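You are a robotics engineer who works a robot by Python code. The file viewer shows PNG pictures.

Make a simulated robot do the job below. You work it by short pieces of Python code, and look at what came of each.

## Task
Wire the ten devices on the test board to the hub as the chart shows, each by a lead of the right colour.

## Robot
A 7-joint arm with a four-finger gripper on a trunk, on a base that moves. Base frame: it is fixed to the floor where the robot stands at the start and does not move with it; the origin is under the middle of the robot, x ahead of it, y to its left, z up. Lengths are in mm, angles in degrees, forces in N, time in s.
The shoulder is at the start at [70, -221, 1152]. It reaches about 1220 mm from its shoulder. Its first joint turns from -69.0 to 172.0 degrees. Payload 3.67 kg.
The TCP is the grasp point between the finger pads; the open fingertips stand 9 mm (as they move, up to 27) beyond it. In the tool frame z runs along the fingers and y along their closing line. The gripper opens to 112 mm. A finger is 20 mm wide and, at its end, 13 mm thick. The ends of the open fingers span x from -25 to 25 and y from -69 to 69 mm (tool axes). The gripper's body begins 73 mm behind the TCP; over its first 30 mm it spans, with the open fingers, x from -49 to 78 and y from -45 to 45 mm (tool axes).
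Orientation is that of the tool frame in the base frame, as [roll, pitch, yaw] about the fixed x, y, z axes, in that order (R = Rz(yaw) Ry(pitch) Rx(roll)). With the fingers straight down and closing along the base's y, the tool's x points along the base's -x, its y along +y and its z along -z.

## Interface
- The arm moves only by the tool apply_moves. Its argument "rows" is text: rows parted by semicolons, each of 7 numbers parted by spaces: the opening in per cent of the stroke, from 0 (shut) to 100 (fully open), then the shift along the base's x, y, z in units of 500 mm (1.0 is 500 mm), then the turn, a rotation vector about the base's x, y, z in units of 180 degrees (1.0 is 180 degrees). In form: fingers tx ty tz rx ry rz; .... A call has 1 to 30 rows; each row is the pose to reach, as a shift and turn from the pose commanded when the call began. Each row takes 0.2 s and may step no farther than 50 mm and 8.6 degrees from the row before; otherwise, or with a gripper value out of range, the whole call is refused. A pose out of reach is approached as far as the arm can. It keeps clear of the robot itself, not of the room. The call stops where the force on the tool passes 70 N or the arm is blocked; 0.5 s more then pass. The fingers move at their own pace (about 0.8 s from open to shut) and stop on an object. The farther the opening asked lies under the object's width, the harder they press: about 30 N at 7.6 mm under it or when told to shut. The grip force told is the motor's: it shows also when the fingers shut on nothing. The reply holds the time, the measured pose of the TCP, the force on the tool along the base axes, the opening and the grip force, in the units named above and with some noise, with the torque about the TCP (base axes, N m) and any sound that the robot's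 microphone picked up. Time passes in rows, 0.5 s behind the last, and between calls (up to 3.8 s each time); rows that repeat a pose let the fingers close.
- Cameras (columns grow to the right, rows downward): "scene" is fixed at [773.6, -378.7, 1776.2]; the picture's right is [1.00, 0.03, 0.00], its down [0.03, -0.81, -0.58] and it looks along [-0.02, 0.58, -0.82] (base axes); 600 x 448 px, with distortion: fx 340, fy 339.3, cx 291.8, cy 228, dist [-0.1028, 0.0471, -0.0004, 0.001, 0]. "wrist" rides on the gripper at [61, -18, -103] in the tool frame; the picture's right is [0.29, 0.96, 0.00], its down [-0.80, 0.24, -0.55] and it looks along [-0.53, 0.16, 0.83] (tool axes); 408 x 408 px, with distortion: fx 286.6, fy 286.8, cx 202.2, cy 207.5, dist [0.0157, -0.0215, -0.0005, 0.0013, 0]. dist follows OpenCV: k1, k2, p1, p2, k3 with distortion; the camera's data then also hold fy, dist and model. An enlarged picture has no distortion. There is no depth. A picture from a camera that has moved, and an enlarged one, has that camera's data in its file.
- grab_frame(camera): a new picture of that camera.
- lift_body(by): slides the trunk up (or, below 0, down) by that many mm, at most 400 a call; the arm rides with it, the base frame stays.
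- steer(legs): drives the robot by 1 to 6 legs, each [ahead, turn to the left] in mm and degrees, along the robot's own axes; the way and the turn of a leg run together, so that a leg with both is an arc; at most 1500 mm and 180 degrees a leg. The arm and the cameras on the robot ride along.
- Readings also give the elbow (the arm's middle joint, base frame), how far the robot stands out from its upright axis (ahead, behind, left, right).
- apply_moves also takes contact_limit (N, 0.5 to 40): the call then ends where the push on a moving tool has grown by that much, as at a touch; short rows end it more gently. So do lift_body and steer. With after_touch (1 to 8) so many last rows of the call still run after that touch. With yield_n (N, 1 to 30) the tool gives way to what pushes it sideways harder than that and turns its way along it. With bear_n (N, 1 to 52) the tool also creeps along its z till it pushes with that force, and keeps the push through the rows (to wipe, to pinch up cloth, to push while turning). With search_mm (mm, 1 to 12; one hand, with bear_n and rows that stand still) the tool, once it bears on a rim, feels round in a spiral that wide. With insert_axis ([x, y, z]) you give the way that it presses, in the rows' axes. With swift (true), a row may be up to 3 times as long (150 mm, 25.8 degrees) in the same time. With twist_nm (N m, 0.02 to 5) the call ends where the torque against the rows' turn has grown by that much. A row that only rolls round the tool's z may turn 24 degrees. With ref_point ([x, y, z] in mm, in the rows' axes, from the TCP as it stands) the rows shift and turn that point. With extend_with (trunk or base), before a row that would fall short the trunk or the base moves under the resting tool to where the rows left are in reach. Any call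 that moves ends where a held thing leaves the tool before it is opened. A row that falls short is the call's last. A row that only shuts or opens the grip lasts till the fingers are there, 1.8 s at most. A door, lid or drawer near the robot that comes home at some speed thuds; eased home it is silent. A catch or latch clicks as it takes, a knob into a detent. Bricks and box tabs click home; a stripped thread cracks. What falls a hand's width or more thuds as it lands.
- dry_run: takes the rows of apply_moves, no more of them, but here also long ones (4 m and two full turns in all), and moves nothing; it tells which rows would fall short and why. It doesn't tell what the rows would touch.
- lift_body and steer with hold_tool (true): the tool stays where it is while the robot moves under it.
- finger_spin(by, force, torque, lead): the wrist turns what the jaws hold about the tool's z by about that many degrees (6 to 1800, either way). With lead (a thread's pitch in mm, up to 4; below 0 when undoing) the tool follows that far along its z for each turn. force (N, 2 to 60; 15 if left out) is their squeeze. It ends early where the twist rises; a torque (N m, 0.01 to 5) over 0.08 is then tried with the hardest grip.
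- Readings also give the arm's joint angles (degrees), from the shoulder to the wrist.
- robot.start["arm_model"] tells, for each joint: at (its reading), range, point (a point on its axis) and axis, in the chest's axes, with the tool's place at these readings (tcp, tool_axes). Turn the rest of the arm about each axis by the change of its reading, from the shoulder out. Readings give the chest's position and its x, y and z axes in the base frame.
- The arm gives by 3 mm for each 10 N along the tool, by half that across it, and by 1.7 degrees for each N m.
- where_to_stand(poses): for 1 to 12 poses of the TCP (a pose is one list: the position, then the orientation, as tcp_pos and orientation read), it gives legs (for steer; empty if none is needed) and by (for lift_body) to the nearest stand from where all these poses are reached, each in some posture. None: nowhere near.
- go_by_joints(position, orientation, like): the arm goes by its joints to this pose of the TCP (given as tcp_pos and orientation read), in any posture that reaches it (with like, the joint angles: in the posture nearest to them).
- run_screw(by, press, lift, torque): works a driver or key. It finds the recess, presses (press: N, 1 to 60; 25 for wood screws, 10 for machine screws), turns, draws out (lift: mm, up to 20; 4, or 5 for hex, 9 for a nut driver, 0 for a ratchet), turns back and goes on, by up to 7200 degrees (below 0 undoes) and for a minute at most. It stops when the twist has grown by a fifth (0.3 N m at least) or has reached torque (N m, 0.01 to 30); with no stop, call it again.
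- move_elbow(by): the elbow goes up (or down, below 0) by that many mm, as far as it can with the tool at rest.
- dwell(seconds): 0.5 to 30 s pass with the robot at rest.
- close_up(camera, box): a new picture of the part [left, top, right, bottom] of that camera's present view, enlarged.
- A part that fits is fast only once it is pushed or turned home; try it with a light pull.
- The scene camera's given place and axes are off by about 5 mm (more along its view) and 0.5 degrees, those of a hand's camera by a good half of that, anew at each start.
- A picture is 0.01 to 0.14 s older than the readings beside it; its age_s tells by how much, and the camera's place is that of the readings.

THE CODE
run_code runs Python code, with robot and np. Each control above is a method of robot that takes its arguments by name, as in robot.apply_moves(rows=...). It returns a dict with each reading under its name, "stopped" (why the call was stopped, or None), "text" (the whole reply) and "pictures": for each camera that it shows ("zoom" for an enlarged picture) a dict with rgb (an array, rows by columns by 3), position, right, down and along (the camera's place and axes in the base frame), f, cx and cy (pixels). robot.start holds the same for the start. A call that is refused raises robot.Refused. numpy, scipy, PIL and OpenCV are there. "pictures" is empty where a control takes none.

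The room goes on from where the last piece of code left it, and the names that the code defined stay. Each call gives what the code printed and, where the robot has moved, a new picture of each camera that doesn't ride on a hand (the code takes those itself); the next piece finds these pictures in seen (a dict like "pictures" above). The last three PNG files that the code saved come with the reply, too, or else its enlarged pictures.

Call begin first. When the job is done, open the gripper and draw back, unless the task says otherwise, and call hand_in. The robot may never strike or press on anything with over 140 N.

Request:
begin()

```text
The code runs in /workdir/runs/start0.
time_s: 0.0
tcp_pos: [500.4, 198.9, 1135.8]
orientation: [-180.0, -0.1, 179.9]
force: [0.1, 0.9, 0.1]
wrist_torque: [-0.04, 0.01, 0.0]
gripper_width: 111.9
gripper_force: 0.1
joint angles: [165.0, -12.2, 43.7, 109.8, -2.3, -51.0, 46.4]
elbow: [223.8, -88.1, 1632.1]
trunk travel left (down, up): [-600.0, 240.0]
robot x, y, heading: [0.6, -3.2, 0.2]
stands out: [569.0, 280.0, 300.0, 301.0]
chest position: [-0.4, -0.0, 1151.7]
chest axes: [[1.0, 0.0, -0.0001], [0.0, 1.0, 0.0001], [0.0001, -0.0001, 1.0]]
at 0 s; pictures: scene
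```

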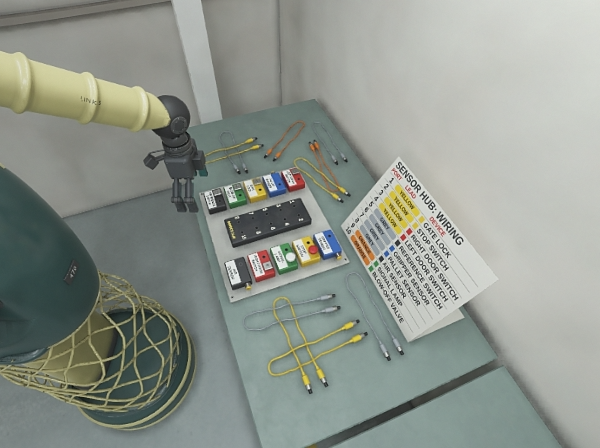

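```python
from PIL import Image
import cv2, json
print(robot.start.keys())
print(robot.start['arm_model'])
r=robot.close_up(camera='scene',box=[335,150,505,345])
print(r['text']); 
z=r['pictures']['zoom']; print({k:v for k,v in z.items() if k!='rgb'}, z['rgb'].shape)
Image.fromarray(z['rgb']).save('a.png')
r=robot.close_up(camera='scene',box=[190,155,360,310])
Image.fromarray(r['pictures']['zoom']['rgb']).save('b.png')
r=robot.grab_frame(camera='wrist')
print(r['text']); z=r['pictures']['wrist']; print({k:v for k,v in z.items() if k!='rgb'}, z['rgb'].shape)
Image.fromarray(z['rgb']).save('c.png')
```

```text
dict_keys(['stopped', 'text', 'time_s', 'tcp_pos', 'orientation', 'force', 'wrist_torque', 'gripper_width', 'gripper_force', 'joint angles', 'elbow', 'trunk travel left (down, up)', 'robot x, y, heading', 'stands out', 'chest position', 'chest axes', 'pictures', 'arm_model'])
{'at': [164.99, -12.19, 43.67, 109.81, -2.31, -51.04, 46.42], 'range': [[-66.0, 170.0], [-23.0, 147.0], [-147.0, 147.0], [2.0, 144.0], [-164.0, 164.0], [-115.0, 115.0], [-172.0, 172.0]], 'point': [[69.9, -136.1, 0.1], [69.9, -221.4, 0.1], [109.3, -188.5, 147.4], [225.6, -86.9, 479.1], [324.9, 15.2, 410.9], [499.8, 199.1, 205.7], [499.8, 199.1, 150.7]], 'axis': [[0.0, -1.0, 0.0001], [0.9659, 0.0, -0.2589], [0.253, 0.2112, 0.9441], [-0.7064, 0.7071, 0.0312], [0.5361, 0.5633, -0.6287], [0.7245, -0.6893, 0.0001], [0.0001, -0.0001, -1.0]], 'slides': [False, False, False, False, False, False, False], 'tcp': [499.9, 199.1, -15.8], 'tool_axes': [[-1.0, 0.0, -0.0001], [0.0, 1.0, -0.0001], [0.0001, -0.0001, -1.0]]}
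2.19 times; it has an f, cx and cy of its own
{'position': array([ 773.6, -378.7, 1776.2]), 'right': array([0.9994, 0.0347, 0.    ]), 'down': array([ 0.0283, -0.8148, -0.5791]), 'along': array([-0.0201,  0.5788, -0.8153]), 'f': 746.3, 'cx': 8.5, 'cy': 177.9, 'age_s': 0.096} (447, 600, 3)
taken
{'position': array([ 439.7,  180.7, 1241.5]), 'right': array([-0.2874,  0.9578,  0.0012]), 'down': array([0.7976, 0.2386, 0.554 ]), 'along': array([ 0.5304,  0.1602, -0.8325]), 'f': 286.6, 'cx': 202.2, 'cy': 207.5, 'fy': 286.8, 'dist': array([ 0.0157, -0.0215, -0.0005,  0.0013,  0.    ]), 'model': 'radial', 'age_s': 0.025} (408, 408, 3)
at 0 s; pictures: a.png, b.png, c.png
```

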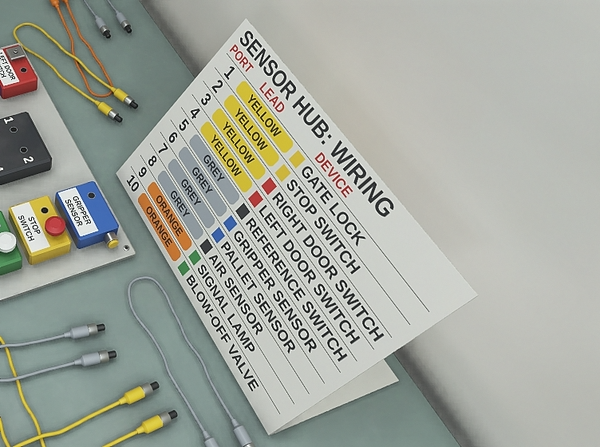

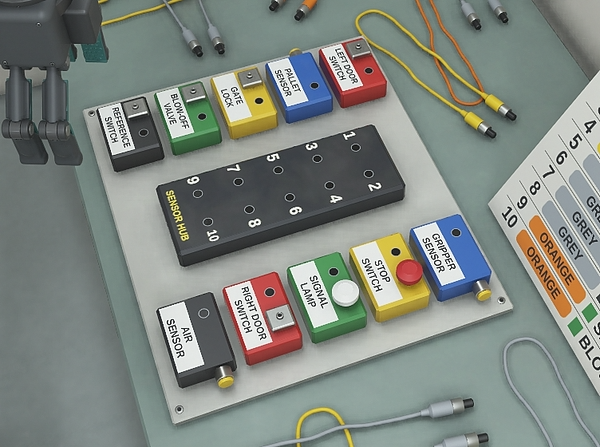

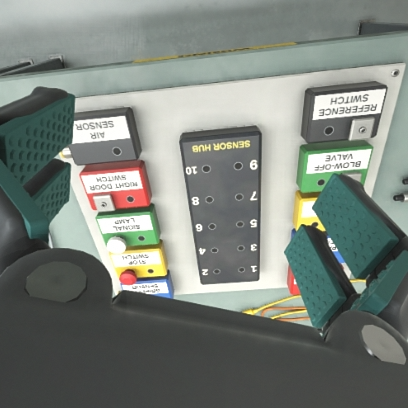

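```python
def zoom(box,name,cam='scene'):
    r=robot.close_up(camera=cam,box=list(box))
    z=r['pictures']['zoom']
    Image.fromarray(z['rgb']).save(name)
    return z
z1=zoom([338,175,458,320],'a.png')
z2=zoom([195,105,365,215],'b.png')
z3=zoom([235,262,415,402],'c.png')
```

```text
at 0 s; pictures: a.png, b.png, c.png
```

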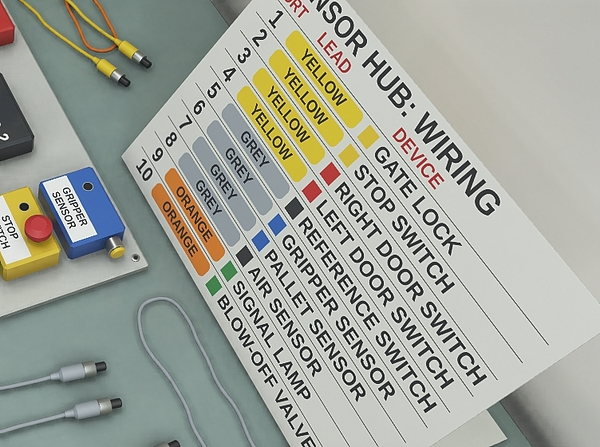

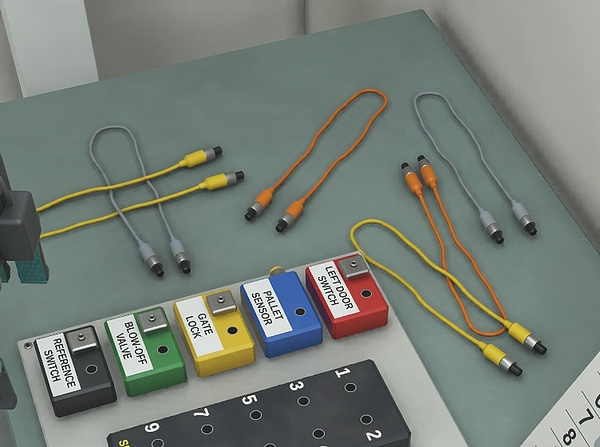

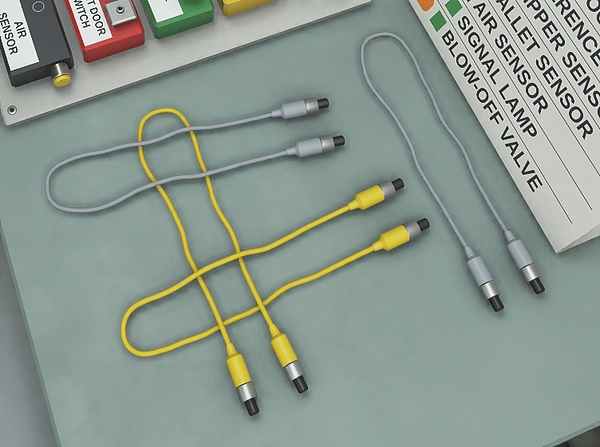

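```python
from scipy.spatial.transform import Rotation as Rot
from PIL import ImageDraw
def cam_R(c): return np.array([c['right'],c['down'],c['along']]).T
def K_of(c): return np.array([[c['f'],0,c['cx']],[0,c.get('fy',c['f']),c['cy']],[0,0,1.]])
def D_of(c): return np.array(c['dist'],float) if 'dist' in c and c['dist'] is not None else np.zeros(5)
def ray(c,uv):
    p=cv2.undistortPoints(np.array([[uv]],float),K_of(c),D_of(c))[0,0]
    d=cam_R(c)@np.array([p[0],p[1],1.]); return np.array(c['position'],float),d/np.linalg.norm(d)
def proj(c,P):
    P=np.atleast_2d(np.array(P,float)); Q=(P-c['position'])@cam_R(c)
    uv,_=cv2.projectPoints(Q,np.zeros(3),np.zeros(3),K_of(c),D_of(c)); uv=uv[:,0]
    return uv[0] if len(uv)==1 else uv
def onz(c,uv,z):
    o,d=ray(c,uv); return o+d*(z-o[2])/d[2]
def tri(obs):
    A=np.zeros((3,3));b=np.zeros(3);rs=[ray(c,uv) for c,uv in obs]
    for o,d in rs:
        M=np.eye(3)-np.outer(d,d);A+=M;b+=M@o
    P=np.linalg.solve(A,b)
    return P,[round(float(np.linalg.norm(np.cross(P-o,d))),2) for o,d in rs]
np.set_printoptions(precision=2,suppress=True,linewidth=150)
w0=robot.grab_frame(camera='wrist')['pictures']['wrist']
zb=zoom([190,155,360,310],'b.png')
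for n,a,b in [(9,(198,194),(238,166)),(10,(207,222),(206,169)),(1,(355,147),(241,271)),(2,(369,174),(217,271))]:
    print(n,tri([(zb,a),(w0,b)]))
zg=zoom([135,125,225,225],'a.png')
print(robot.start['pictures']['scene'].keys())
```

```text
9 (array([581.35, 270.35, 892.37]), [4.91, 4.91])
10 (array([596.84, 230.84, 893.85]), [4.94, 4.94])
1 (array([756.98, 340.25, 899.96]), [4.99, 4.99])
2 (array([774.4 , 304.7 , 894.17]), [4.51, 4.51])
dict_keys(['position', 'right', 'down', 'along', 'f', 'cx', 'cy', 'fy', 'dist', 'model', 'age_s', 'rgb'])
at 0 s; pictures: b.png, a.png
```

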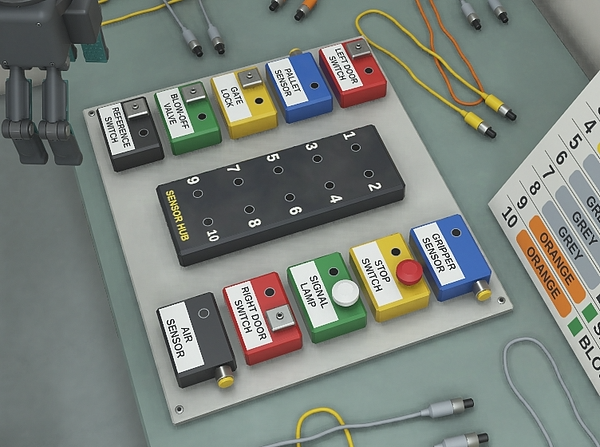

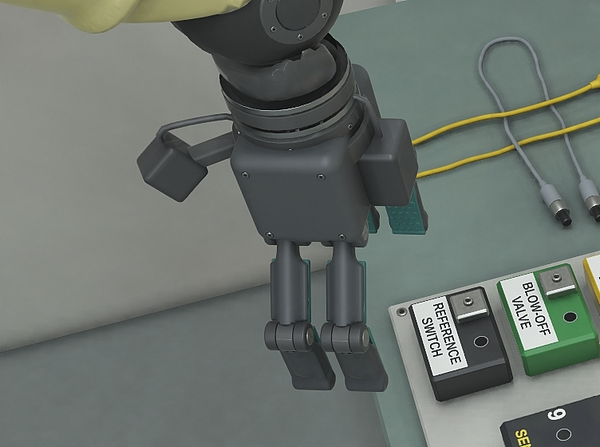

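```python
import time
S={'last':robot.start,'grip':100.}
def Rof(o): return Rot.from_euler('xyz',o,degrees=True).as_matrix()
def eul(R): return Rot.from_matrix(R).as_euler('xyz',degrees=True)
def upd(r):
    if 'tcp_pos' in r: S['last']=r
    return r
def pose():
    r=S['last']; return np.array(r['tcp_pos'],float),Rof(r['orientation'])
def st(r=None):
    r=r or S['last']
    print('t',r['time_s'],'p',r['tcp_pos'],'o',r['orientation'],'F',r['force'],'T',r['wrist_torque'],'w',r['gripper_width'],'gf',r['gripper_force'],'stop',r['stopped'])
def rowstr(rows): return '; '.join('%.2f %.6f %.6f %.6f %.6f %.6f %.6f'%(g,*(np.array(d)/500.),*(np.array(w)/180.)) for g,d,w in rows)
def rel(d=(0,0,0),w=(0,0,0),g=None,step=40,astep=7.5,hold=0,n=None,**kw):
    if g is not None: S['grip']=g
    g=S['grip']; d=np.array(d,float); w=np.array(w,float)
    if n is None: n=max(1,int(np.ceil(max(np.linalg.norm(d)/step,np.linalg.norm(w)/astep))))
    k=int(np.ceil((n+hold)/30.)); r=None
    if k>1:
        k=int(np.ceil(n/(30.-hold)))
    m=int(np.ceil(n/k))
    for j in range(k):
        rows=[(g,d/k*(i+1)/m,w/k*(i+1)/m) for i in range(m)]
        if j==k-1: rows+= [rows[-1]]*hold
        r=upd(robot.apply_moves(rows=rowstr(rows),**kw))
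        if r['stopped']: print('STOP',r['stopped']); break
    return r
def goto(P,R=None,g=None,**kw):
    p,R0=pose()
    w=np.zeros(3) if R is None else Rot.from_matrix(R@R0.T).as_rotvec(degrees=True)
    return rel(np.array(P,float)-p,w,g,**kw)
def Rz(a): return Rot.from_euler('z',a,degrees=True).as_matrix()
def Ry(a): return Rot.from_euler('y',a,degrees=True).as_matrix()
def Rx(a): return Rot.from_euler('x',a,degrees=True).as_matrix()
R_DOWN=np.diag([-1.,1.,-1.])
def Rt(yaw,tilt):
    # tilt>0: fingers point along heading 'yaw' and down, camera under; tilt<0: camera on top, fingers point to yaw+180
    return Rz(yaw)@Ry(-tilt)@R_DOWN
print(Rt(0,30), Rt(0,-30))
def wrist(name=None,scale=2):
    c=robot.grab_frame(camera='wrist')['pictures']['wrist']
    if name: Image.fromarray(c['rgb']).resize((408*scale,408*scale),Image.LANCZOS).save(name)
    return c
r=goto([600,270,1140],Rt(0,-25)); st(); print(r['text'])
w1=wrist('a.png')
```

```text
[[-0.87  0.    0.5 ]
 [ 0.    1.    0.  ]
 [-0.5   0.   -0.87]] [[-0.87  0.   -0.5 ]
 [ 0.    1.    0.  ]
 [ 0.5   0.   -0.87]]
t 1.3 p [601.0, 270.3, 1139.7] o [179.8, -25.1, -179.8] F [-0.1, -0.3, -0.2] T [0.01, -0.03, -0.01] w 111.9 gf 0.1 stop None
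time_s: 1.3
tcp_pos: [601.0, 270.3, 1139.7]
orientation: [179.8, -25.1, -179.8]
force: [-0.1, -0.3, -0.2]
wrist_torque: [0.01, -0.03, -0.01]
gripper_width: 111.9
gripper_force: 0.1
joint angles: [139.3, -12.5, 45.8, 79.5, -2.8, -80.5, 47.3]
elbow: [418.4, -81.9, 1514.8]
joints allow a turn about the tool's z of: [10.0, -260.0]
trunk travel left (down, up): [-600.0, 240.0]
robot x, y, heading: [0.5, -3.2, 0.2]
stands out: [764.0, 280.0, 348.0, 301.0]
chest position: [-0.7, 0.1, 1151.3]
chest axes: [[1.0, -0.0001, 0.0001], [0.0001, 1.0, 0.0], [-0.0001, 0.0, 1.0]]
at 1 s; pictures: scene, a.png
```

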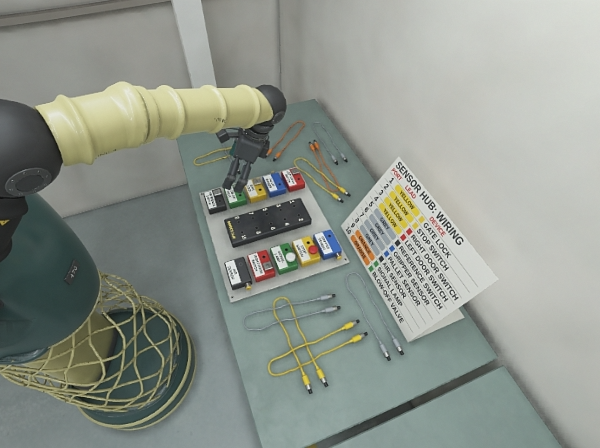

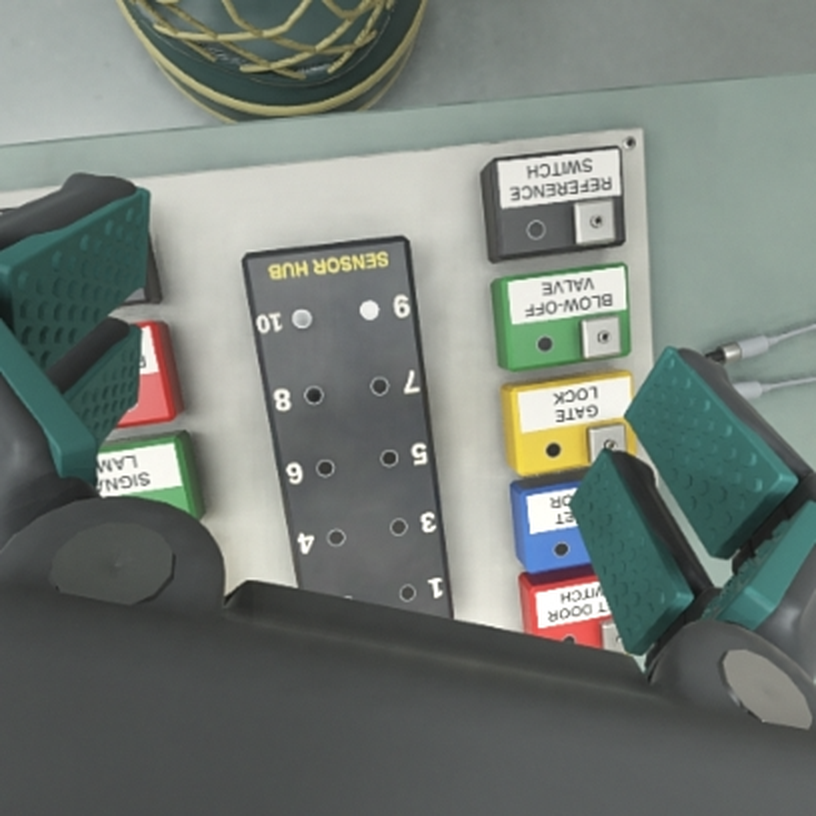

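```python
VIEWS=[]
def view(name=None,box=None):
    if box is None: c=wrist(name)
    else:
        r=robot.close_up(camera='wrist',box=list(box)); c=r['pictures']['zoom']
        if name: Image.fromarray(c['rgb']).save(name)
    c=dict(c); c['tcp']=pose(); VIEWS.append(c); return c
s0=seen['scene']
for n,uv in [('yA1',(350,325)),('yA2',(357,338)),('yB1',(307,383)),('yB2',(322,376)),('gA1',(326,297)),('gA2',(330,309)),('gB1',(386,353)),('gB2',(399,348))]:
    print(n,onz(s0,uv,872))
r=goto([730,20,1020],Rt(0,-15)); st(); print(r['text'])
w2=view('a.png')
```

```text
yA1 [921.68 -57.35 872.  ]
yA2 [938.49 -93.14 872.  ]
yB1 [ 805.67 -211.88  872.  ]
yB2 [ 843.38 -193.77  872.  ]
gA1 [857.55  23.9  872.  ]
gA2 [868.05 -12.28 872.  ]
gB1 [1012.46 -131.73  872.  ]
gB2 [1048.76 -117.92  872.  ]
t 3.5 p [728.6, 22.9, 1022.7] o [179.9, -14.8, 180.0] F [0.2, 0.4, -0.5] T [-0.03, -0.03, 0.0] w 111.9 gf 0.1 stop None
time_s: 3.5
tcp_pos: [728.6, 22.9, 1022.7]
orientation: [179.9, -14.8, 180.0]
force: [0.2, 0.4, -0.5]
wrist_torque: [-0.03, -0.03, 0.0]
gripper_width: 111.9
gripper_force: 0.1
joint angles: [135.1, 1.6, 30.1, 89.8, -17.3, -65.1, 33.4]
elbow: [459.9, -217.7, 1498.5]
joints allow a turn about the tool's z of: [80.0, -240.0]
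trunk travel left (down, up): [-600.0, 240.0]
robot x, y, heading: [0.6, -3.2, 0.2]
stands out: [855.0, 280.0, 300.0, 302.0]
chest position: [-0.6, 0.5, 1151.4]
chest axes: [[1.0, 0.0001, 0.0001], [-0.0001, 1.0, -0.0004], [-0.0001, 0.0004, 1.0]]
at 4 s; pictures: scene, a.png
```

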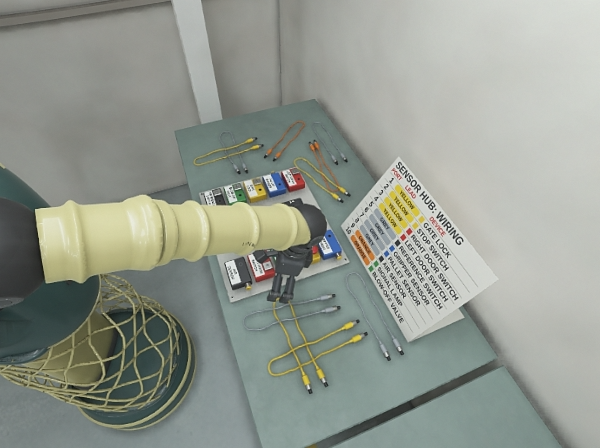

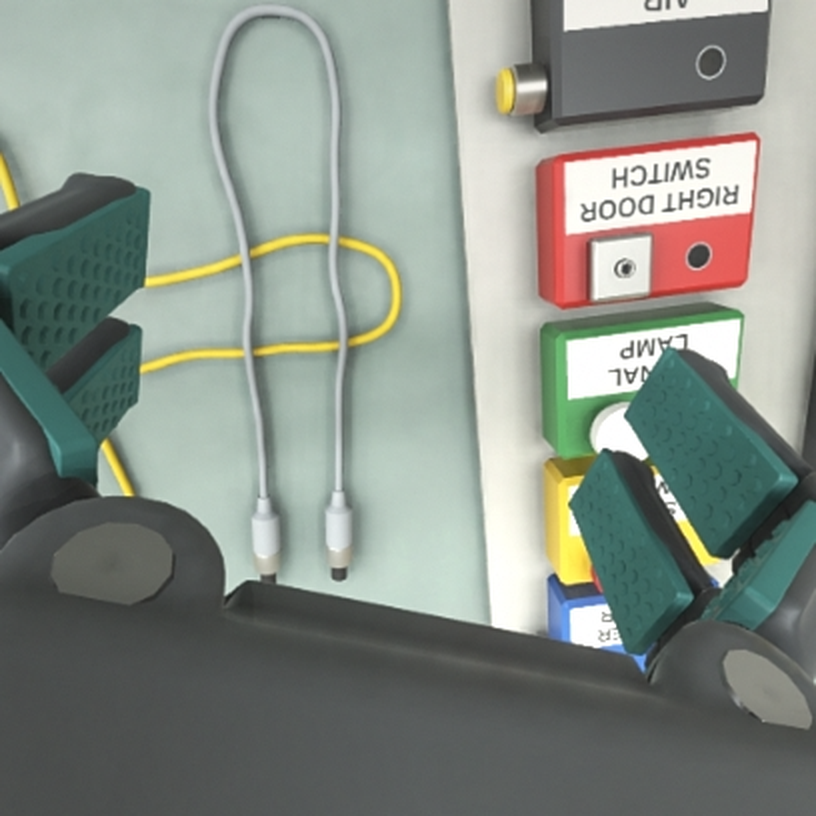

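```python
r=goto([850,10,960],Rt(21.5,-15)); st()
w3=view('a.png')
uv=proj(w3,[863,6,872]); print(uv)
z3=view('b.png',[uv[0]-70,uv[1]-70,uv[0]+70,uv[1]+70])
r=goto([830,-40,960],Rt(21.5,0)); st()
w4=view()
uv=proj(w4,[863,6,872]); print(uv)
z4=view('c.png',[uv[0]-70,uv[1]-70,uv[0]+70,uv[1]+70])
print({k:v for k,v in z4.items() if k!='rgb'})
```

```text
t 4.8 p [850.0, 7.4, 958.1] o [-179.8, -15.0, -158.4] F [0.2, -0.5, 1.0] T [0.04, -0.06, 0.01] w 111.9 gf 0.1 stop None
[181.75 175.32]
t 6.0 p [830.8, -40.8, 957.7] o [-179.8, 0.2, -158.9] F [-0.2, 0.7, 0.1] T [-0.03, 0.01, 0.02] w 111.9 gf 0.1 stop None
[223.32 197.98]
{'position': array([ 778.6,  -79.5, 1064. ]), 'right': array([-0.61,  0.79, -0.  ]), 'down': array([0.66, 0.51, 0.56]), 'along': array([ 0.44,  0.34, -0.83]), 'f': 836.4, 'cx': 142.7, 'cy': 231.5, 'age_s': 0.018, 'tcp': (array([830.8, -40.8, 957.7]), array([[-0.93, -0.36,  0.  ],
       [-0.36,  0.93, -0.  ],
       [-0.  , -0.  , -1.  ]]))}
at 6 s; pictures: scene, a.png, b.png, c.png
```

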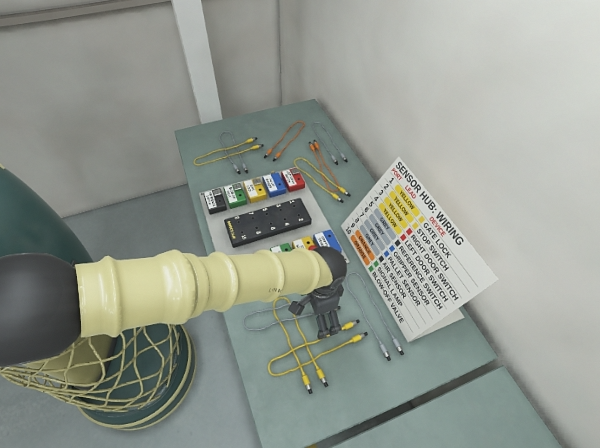

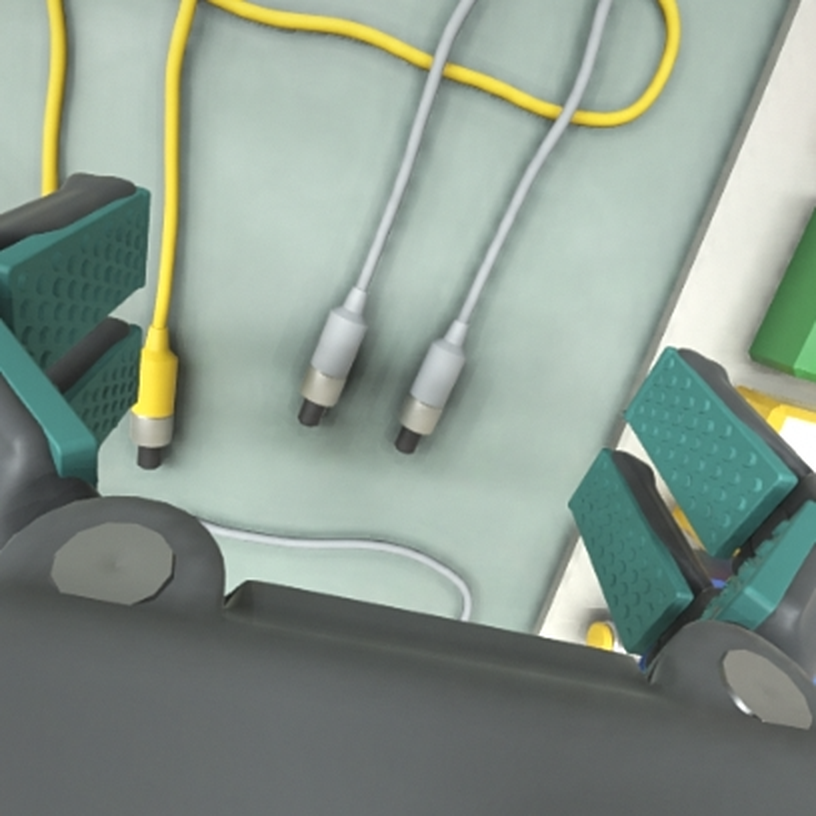

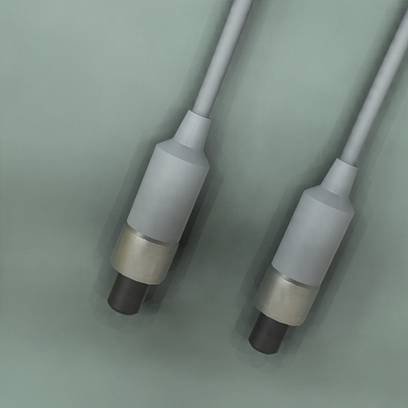

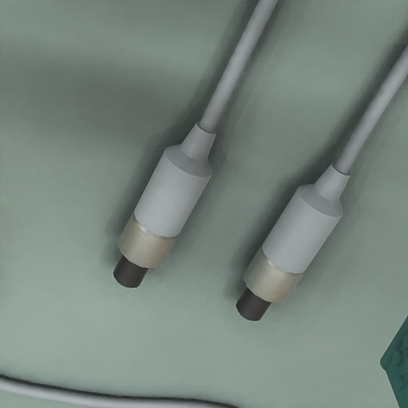

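```python
for n,a,b in [('g2 cable',(199,116),(206,129)),('g2 tip',(123,305),(126,277)),('g1 cable',(347,163),(339,169)),('g1 tip',(263,345),(249,311))]:
    print(n,tri([(z3,a),(z4,b)]))
for n,a,b in [('body w',(143,182),(197,202)),('nut',(115,250),(168,270)),('tip',(111,292),(141,303)),('cable',(212,60),(227,66))]:
    print(n,np.linalg.norm(onz(z3,a,865)-onz(z3,b,865)))
for n,a in [('cable end',(199,116)),('cone end',(188,146)),('body start',(182,163)),('nut start',(151,238)),('nut end',(137,271)),('tip',(123,305))]:
    print(n,onz(z3,a,865))
```

```text
g2 cable (array([846.77,  -7.21, 869.08]), [0.2, 0.2])
g2 tip (array([897.44,   5.56, 869.08]), [0.03, 0.03])
g1 cable (array([833.98,  28.76, 868.64]), [0.0, 0.0])
g1 tip (array([884.51,  41.49, 869.99]), [0.16, 0.16])
body w 14.38614796478727
nut 14.498682593734587
tip 8.289749909544467
cable 3.8559831837706238
cable end [847.33  -7.04 865.  ]
cone end [854.88  -4.86 865.  ]
body start [859.2   -3.55 865.  ]
nut start [879.59   1.47 865.  ]
nut end [888.97   3.69 865.  ]
tip [898.82   6.13 865.  ]
at 6 s; pictures: none, as the robot has not moved
```

```python
r=goto([780,-60,1150],Rt(90,0),g=12.5,hold=4); st(); print(r['text'])
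s=robot.grab_frame(camera='scene')['pictures']['scene']
uv=proj(s,pose()[0]+[0,0,25]); print(uv)
zs1=zoom([uv[0]-50,uv[1]-37,uv[0]+50,uv[1]+37],'a.png'); zs1['tcp']=pose()
wf1=view('b.png')
```

```text
t 8.9 p [778.8, -60.6, 1151.7] o [179.8, -0.2, -89.8] F [0.2, 0.1, 0.1] T [0.01, -0.03, -0.03] w 13.8 gf 0.0 stop None
time_s: 8.9
tcp_pos: [778.8, -60.6, 1151.7]
orientation: [179.8, -0.2, -89.8]
force: [0.2, 0.1, 0.1]
mean force: [-0.23, -0.18, 0.33]
wrist_torque: [0.01, -0.03, -0.03]
gripper_width: 13.8
gripper_force: 0.0
joint angles: [136.4, 19.4, 45.5, 89.7, -44.0, -72.4, -45.3]
elbow: [434.1, -373.0, 1496.6]
joints allow a turn about the tool's z of: [200.0, -140.0]
trunk travel left (down, up): [-600.0, 240.0]
robot x, y, heading: [0.6, -3.2, 0.2]
stands out: [844.0, 280.0, 300.0, 465.0]
chest position: [0.1, -1.6, 1152.2]
chest axes: [[1.0, 0.0, -0.0003], [0.0, 1.0, 0.0004], [0.0003, -0.0004, 1.0]]
[300.   272.36]
at 9 s; pictures: scene, a.png, b.png
```

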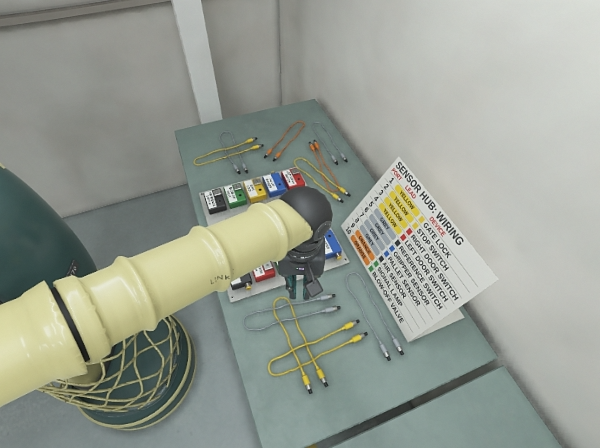

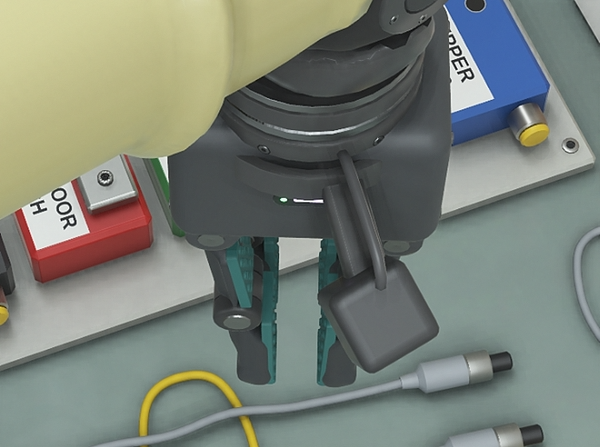

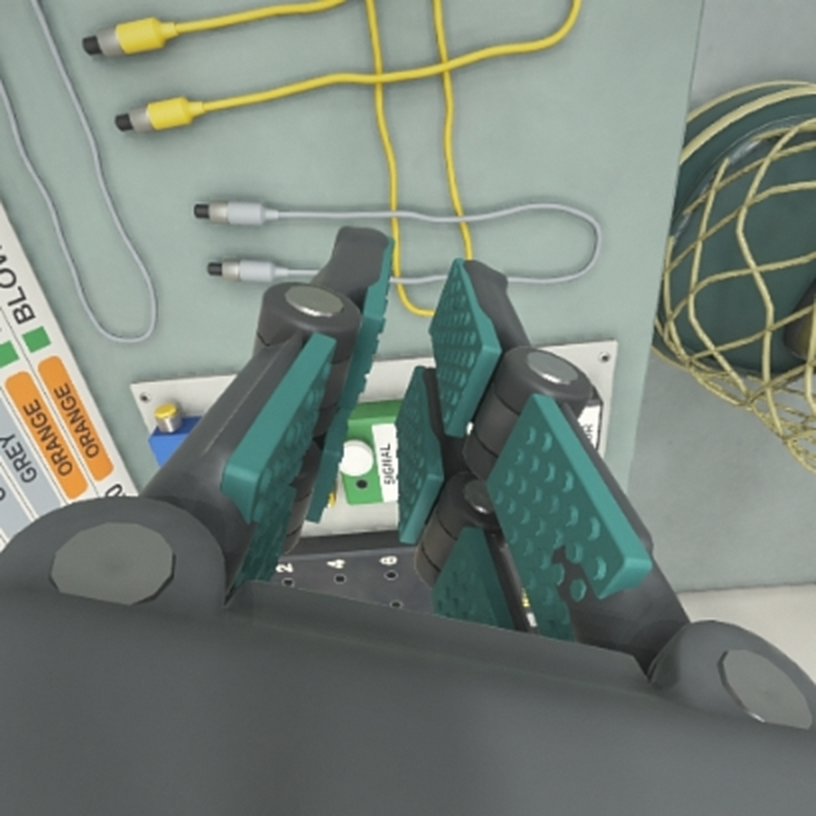

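```python
def toolray(c,uv):
    p,R=c['tcp']; o,d=ray(c,uv); return R.T@(o-p),R.T@d
def ony(c,uv,y):
    o,d=toolray(c,uv); return o+d*(y-o[1])/d[1]
for uv in [(457,260),(431,325),(490,352),(447,432),(417,368),(400,405),(402,542),(428,480)]:
    print(uv,ony(wf1,(np.array(uv)+.5)/2-.5,6.9))
print(toolray(wf1,(202,207)))
r=goto([760,-60,1200],Rz(0)@Rx(-35)@R_DOWN); st(); print(r['text']); print(pose()[1])
s=robot.grab_frame(camera='scene')['pictures']['scene']
uv=proj(s,pose()[0]-pose()[1][:,2]*30); print(uv)
zs2=zoom([uv[0]-66,uv[1]-50,uv[0]+66,uv[1]+50],'a.png'); zs2['tcp']=pose()
```

```text
(457, 260) [21.53  6.9  33.  ]
(431, 325) [ 1.72  6.9  36.84]
(490, 352) [ 25.02   6.9  -22.09]
(447, 432) [  4.8    6.9  -17.02]
(417, 368) [-10.92   6.9   35.01]
(400, 405) [-27.71   6.9   41.12]
(402, 542) [-24.74   6.9  -17.67]
(428, 480) [ -6.77   6.9  -17.7 ]
(array([  61.93,  -18.52, -104.75]), array([-0.53,  0.16,  0.83]))
t 12.7 p [762.1, -57.3, 1198.8] o [-145.2, 0.1, -180.0] F [-0.1, -0.2, 0.2] T [-0.01, 0.01, 0.01] w 13.8 gf 0.1 stop None
time_s: 12.7
tcp_pos: [762.1, -57.3, 1198.8]
orientation: [-145.2, 0.1, -180.0]
force: [-0.1, -0.2, 0.2]
wrist_torque: [-0.01, 0.01, 0.01]
gripper_width: 13.8
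gripper_force: 0.1
joint angles: [149.4, -10.6, 21.0, 85.7, -34.2, -79.8, 35.2]
elbow: [354.9, -115.0, 1575.4]
joints allow a turn about the tool's z of: [10.0, -230.0]
trunk travel left (down, up): [-600.0, 240.0]
robot x, y, heading: [0.6, -3.2, 0.2]
stands out: [820.0, 280.0, 300.0, 300.0]
chest position: [0.1, 1.9, 1152.1]
chest axes: [[1.0, 0.0, -0.0004], [0.0, 1.0, 0.0], [0.0004, 0.0, 1.0]]
[[-1.    0.    0.  ]
 [-0.    0.82 -0.57]
 [-0.   -0.57 -0.82]]
[291.91 251.04]
at 13 s; pictures: scene, a.png
```

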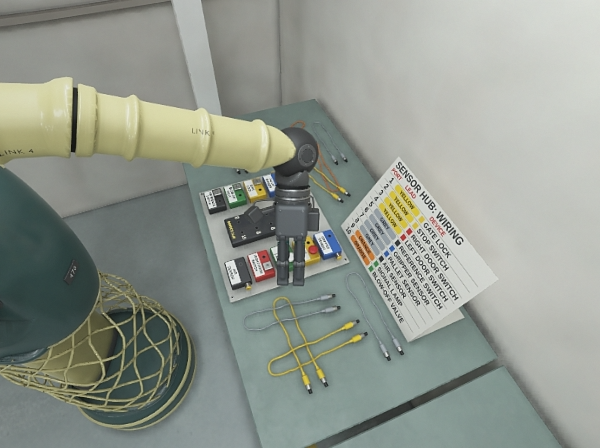

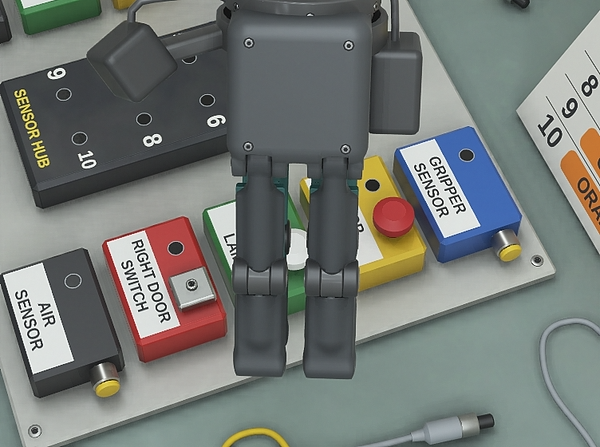

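```python
for n,uv,y in [('tip L out',(233,376),-14),('tip L in',(284,376),-14),('tip R in',(304,378),-14),('tip R out',(355,378),-14),('knuckle',(258,280),-25),('body L',(228,160),-45),('body R',(368,165),-45),('box R bottom',(420,133),-15),('box R top',(420,35),-15),('cam L',(87,57),-18),('cam bottom',(135,101),-18),('cam top',(135,22),-18)]:
    print(n,ony(zs2,uv,y))
im=Image.fromarray(zs2['rgb']).crop((200,230,400,400)).resize((1000,850),Image.LANCZOS); im.save('a.png')
r=goto([760,-60,1200],Rx(-35)@Rz(90)@R_DOWN,g=12.5); st()
s=robot.grab_frame(camera='scene')['pictures']['scene']
uv=proj(s,pose()[0]-pose()[1][:,2]*30); print(uv)
zs3=zoom([uv[0]-66,uv[1]-50,uv[0]+66,uv[1]+50],'b.png'); zs3['tcp']=pose()
r=rel(g=30,hold=4); st()
zs4=zoom([uv[0]-66,uv[1]-50,uv[0]+66,uv[1]+50],'c.png'); zs4['tcp']=pose()
```

```text
tip L out [ 27.72 -14.    37.93]
tip L in [  5.42 -14.    37.15]
tip R in [ -3.33 -14.    37.83]
tip R out [-25.57 -14.    37.05]
knuckle [ 16.64 -25.   -14.16]
body L [ 27.85 -45.   -75.51]
body R [-27.04 -45.   -75.05]
box R bottom [-48.61 -15.   -77.95]
box R top [ -46.71  -15.   -119.68]
cam L [  86.79  -18.   -107.72]
cam bottom [ 67.75 -18.   -89.52]
cam top [  67.12  -18.   -122.89]
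t 15.9 p [758.1, -60.9, 1201.2] o [-179.7, -35.1, -90.1] F [-0.5, -0.2, 0.1] T [0.02, 0.01, 0.0] w 13.8 gf 0.0 stop None
[289.69 251.9 ]
t 17.2 p [758.3, -61.1, 1201.0] o [-179.7, -35.1, -90.1] F [-0.1, -0.3, -0.1] T [-0.02, 0.0, 0.0] w 33.3 gf 0.0 stop None
at 17 s; pictures: scene, a.png, b.png, c.png
```

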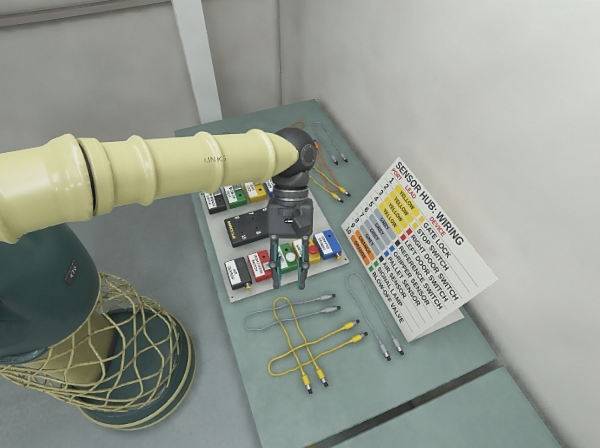

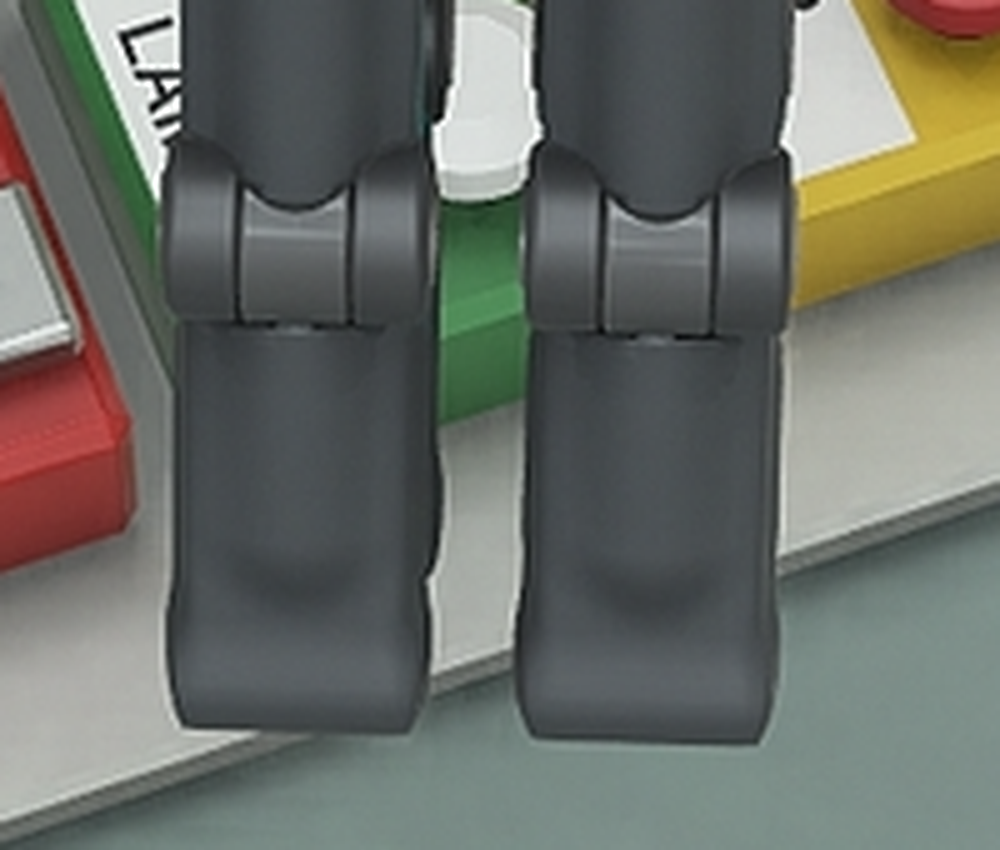

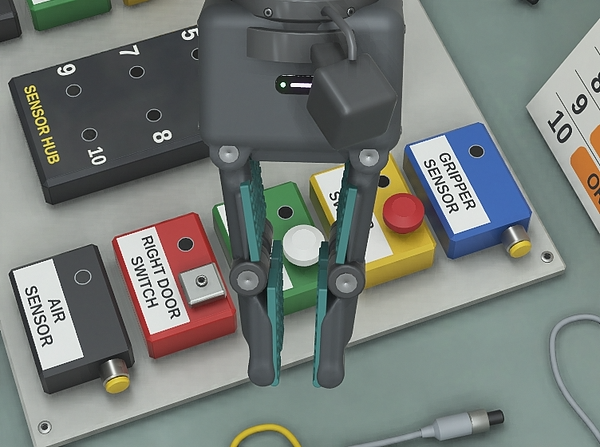

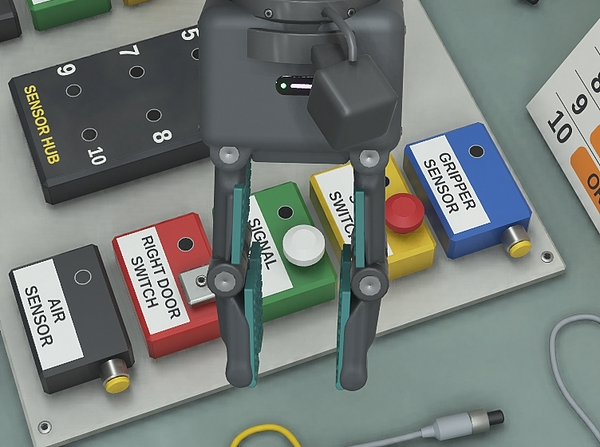

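```python
r=goto([680,280,1080],Rt(21.5,-10),g=100); st()
def rd():
    return upd(robot.dwell(seconds=0.5))
for i in range(4):
    rd(); c=view(); st(); print(toolray(c,(202.2,207.5)))
c=view('a.png')
uv=proj(c,[680,285,895]); print(uv)
z=view('b.png',[uv[0]-50,uv[1]-50,uv[0]+50,uv[1]+50])
r=robot.grab_frame(camera='wrist'); print(r.keys())
```

```text
t 19.8 p [680.8, 278.9, 1080.1] o [179.7, -10.3, -158.3] F [0.6, -0.5, 0.0] T [0.05, 0.01, -0.02] w 111.9 gf 0.0 stop None
t 20.3 p [681.5, 280.3, 1079.9] o [179.7, -10.3, -158.2] F [0.5, -0.7, 0.1] T [0.01, 0.0, 0.0] w 111.9 gf 0.0 stop None
(array([  63.03,  -18.6 , -104.11]), array([-0.53,  0.16,  0.83]))
t 20.8 p [681.4, 280.3, 1079.9] o [179.7, -10.3, -158.2] F [0.3, -0.5, 0.4] T [0.02, 0.02, 0.0] w 111.9 gf 0.1 stop None
(array([  63.03,  -18.6 , -104.11]), array([-0.53,  0.16,  0.83]))
t 21.3 p [681.5, 280.2, 1080.0] o [179.7, -10.3, -158.2] F [-0.2, 0.1, -0.3] T [-0.03, 0.04, 0.0] w 111.9 gf 0.0 stop None
(array([  62.97,  -18.51, -104.01]), array([-0.53,  0.16,  0.83]))
t 21.9 p [681.5, 280.2, 1080.0] o [179.7, -10.3, -158.2] F [-0.3, -0.4, -0.2] T [-0.01, -0.04, 0.02] w 111.9 gf 0.0 stop None
(array([  62.97,  -18.51, -104.01]), array([-0.53,  0.16,  0.83]))
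[196.41 132.14]
dict_keys(['stopped', 'text', 'taken', 'pictures'])
at 22 s; pictures: scene, a.png, b.png
```

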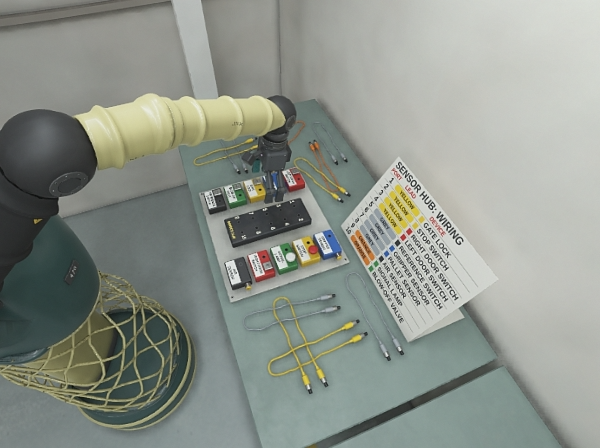

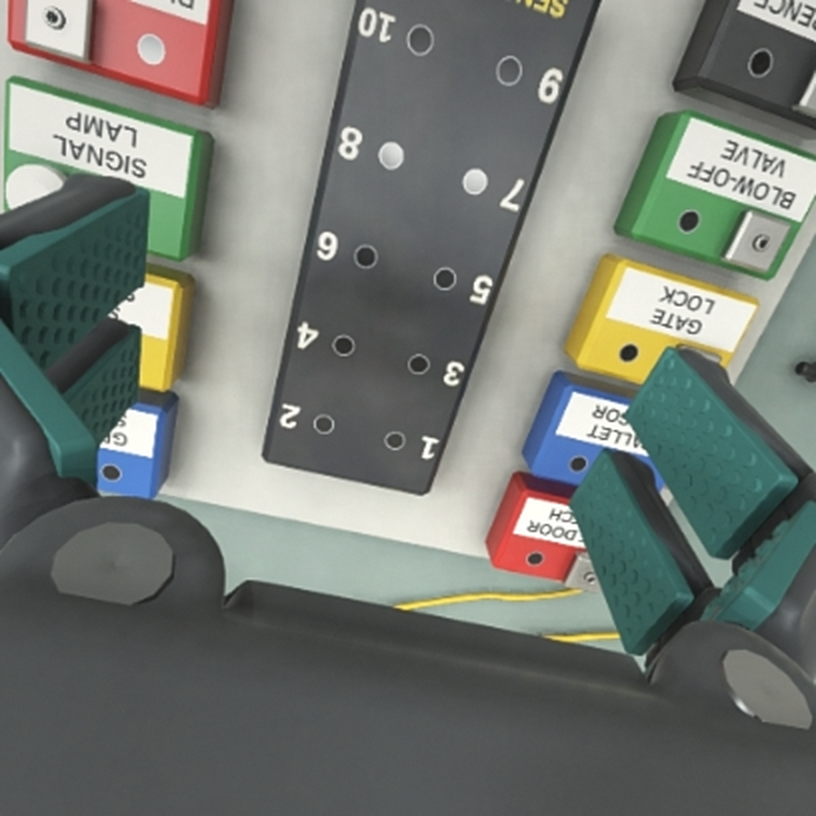

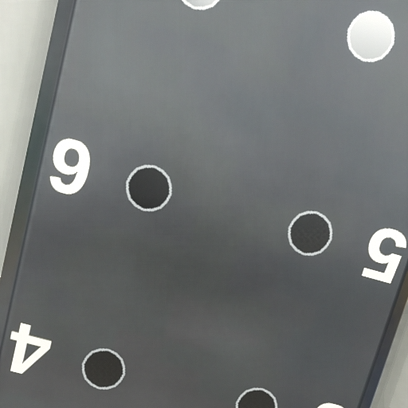

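```python
CAL=[]
def calview():
    rd(); c=view(); CAL.append(c); return c
def t2b(u,v,z=0): 
    a=np.radians(21.5); return np.array([u*np.cos(a)-v*np.sin(a),u*np.sin(a)+v*np.cos(a),z])
def b2t(P):
    a=np.radians(21.5); P=np.array(P,float); return np.array([P[0]*np.cos(a)+P[1]*np.sin(a),-P[0]*np.sin(a)+P[1]*np.cos(a),P[2]])
calview()
poses=[((760,30,1100),21.5,-15),((800,-90,1030),21.5,-5),((700,-90,1030),10,-5),((700,140,1030),21.5,-5),((800,140,1030),30,0),((740,20,980),21.5,10),((720,20,1000),21.5,40),((740,30,1020),-30,20),((740,30,1040),75,15),((740,0,1040),110,0)]
for (u,v,z),yaw,tilt in poses:
    goto(t2b(u,v,z),Rt(yaw,tilt)); calview(); st()
def sheet(cs,name,n=4,sz=408):
    m=int(np.ceil(len(cs)/n)); im=Image.new('RGB',(sz*n,sz*m))
    for i,c in enumerate(cs):
        a=c['rgb'] if isinstance(c,dict) else c
        im.paste(Image.fromarray(a).resize((sz,sz),Image.LANCZOS),(sz*(i%n),sz*(i//n)))
    im.save(name)
sheet(CAL,'a.png')
for c in CAL:
    p,R=c['tcp']; print(R.T@(c['position']-p), Rot.from_matrix(R.T@cam_R(c)).as_rotvec(degrees=True))
```

```text
t 23.6 p [696.8, 306.9, 1099.8] o [-179.8, -14.8, -158.5] F [-0.3, 0.0, 1.3] T [0.02, 0.04, 0.02] w 111.9 gf 0.0 stop None
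t 25.5 p [776.0, 208.5, 1031.7] o [-179.9, -5.0, -158.5] F [0.1, 0.7, 0.3] T [0.0, 0.0, 0.01] w 111.9 gf 0.1 stop None
t 27.1 p [683.7, 175.4, 1027.6] o [179.9, -5.0, -170.0] F [-0.8, 0.1, 0.0] T [-0.03, 0.01, 0.01] w 111.9 gf 0.0 stop None
t 29.2 p [598.4, 385.7, 1033.1] o [179.9, -4.9, -158.7] F [0.3, -0.3, 0.1] T [-0.04, 0.01, 0.0] w 111.9 gf 0.0 stop None
t 30.8 p [696.2, 421.8, 1026.4] o [-179.9, -0.1, -150.0] F [-0.2, -1.0, -0.7] T [0.0, -0.02, 0.0] w 111.9 gf 0.0 stop None
t 32.6 p [680.4, 291.1, 979.9] o [179.8, 9.8, -158.4] F [0.4, 0.2, -0.3] T [-0.05, 0.0, -0.01] w 111.9 gf 0.0 stop None
t 35.1 p [662.0, 281.5, 1001.4] o [180.0, 40.0, -158.5] F [0.8, -1.0, -0.1] T [0.0, 0.01, 0.04] w 111.9 gf 0.0 stop None
t 38.4 p [677.6, 297.3, 1020.6] o [-179.7, 20.5, 149.9] F [0.4, -0.4, 0.0] T [-0.01, 0.0, 0.08] w 111.9 gf 0.1 stop None
t 42.5 p [678.9, 300.6, 1040.1] o [179.6, 14.9, -105.0] F [-0.4, 1.3, -0.2] T [0.01, 0.01, -0.01] w 111.9 gf 0.0 stop None
t 45.2 p [686.9, 272.4, 1039.5] o [-179.6, 0.0, -70.0] F [-0.6, 0.3, -0.4] T [0.01, 0.01, 0.01] w 111.9 gf 0.1 stop None
[  63.08  -18.47 -104.09] [-28.95 -21.59  70.87]
[  62.48  -17.64 -103.72] [-28.86 -21.49  71.  ]
[  61.16  -19.1  -104.23] [-29.05 -21.41  71.12]
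[  62.66  -18.85 -104.57] [-28.99 -21.61  71.06]
[  62.36  -19.13 -105.19] [-28.78 -21.5   70.95]
[  61.99  -18.43 -105.66] [-28.93 -21.47  70.95]
[  61.7   -19.5  -106.12] [-28.89 -21.65  70.88]
[  60.5   -18.27 -103.63] [-28.91 -21.5   70.92]
[  62.09  -18.52 -105.11] [-28.8  -21.23  71.11]
[  60.77  -16.79 -104.14] [-28.87 -21.56  70.99]
[  61.99  -17.55 -105.18] [-28.83 -21.38  70.96]
at 45 s; pictures: scene, a.png
```

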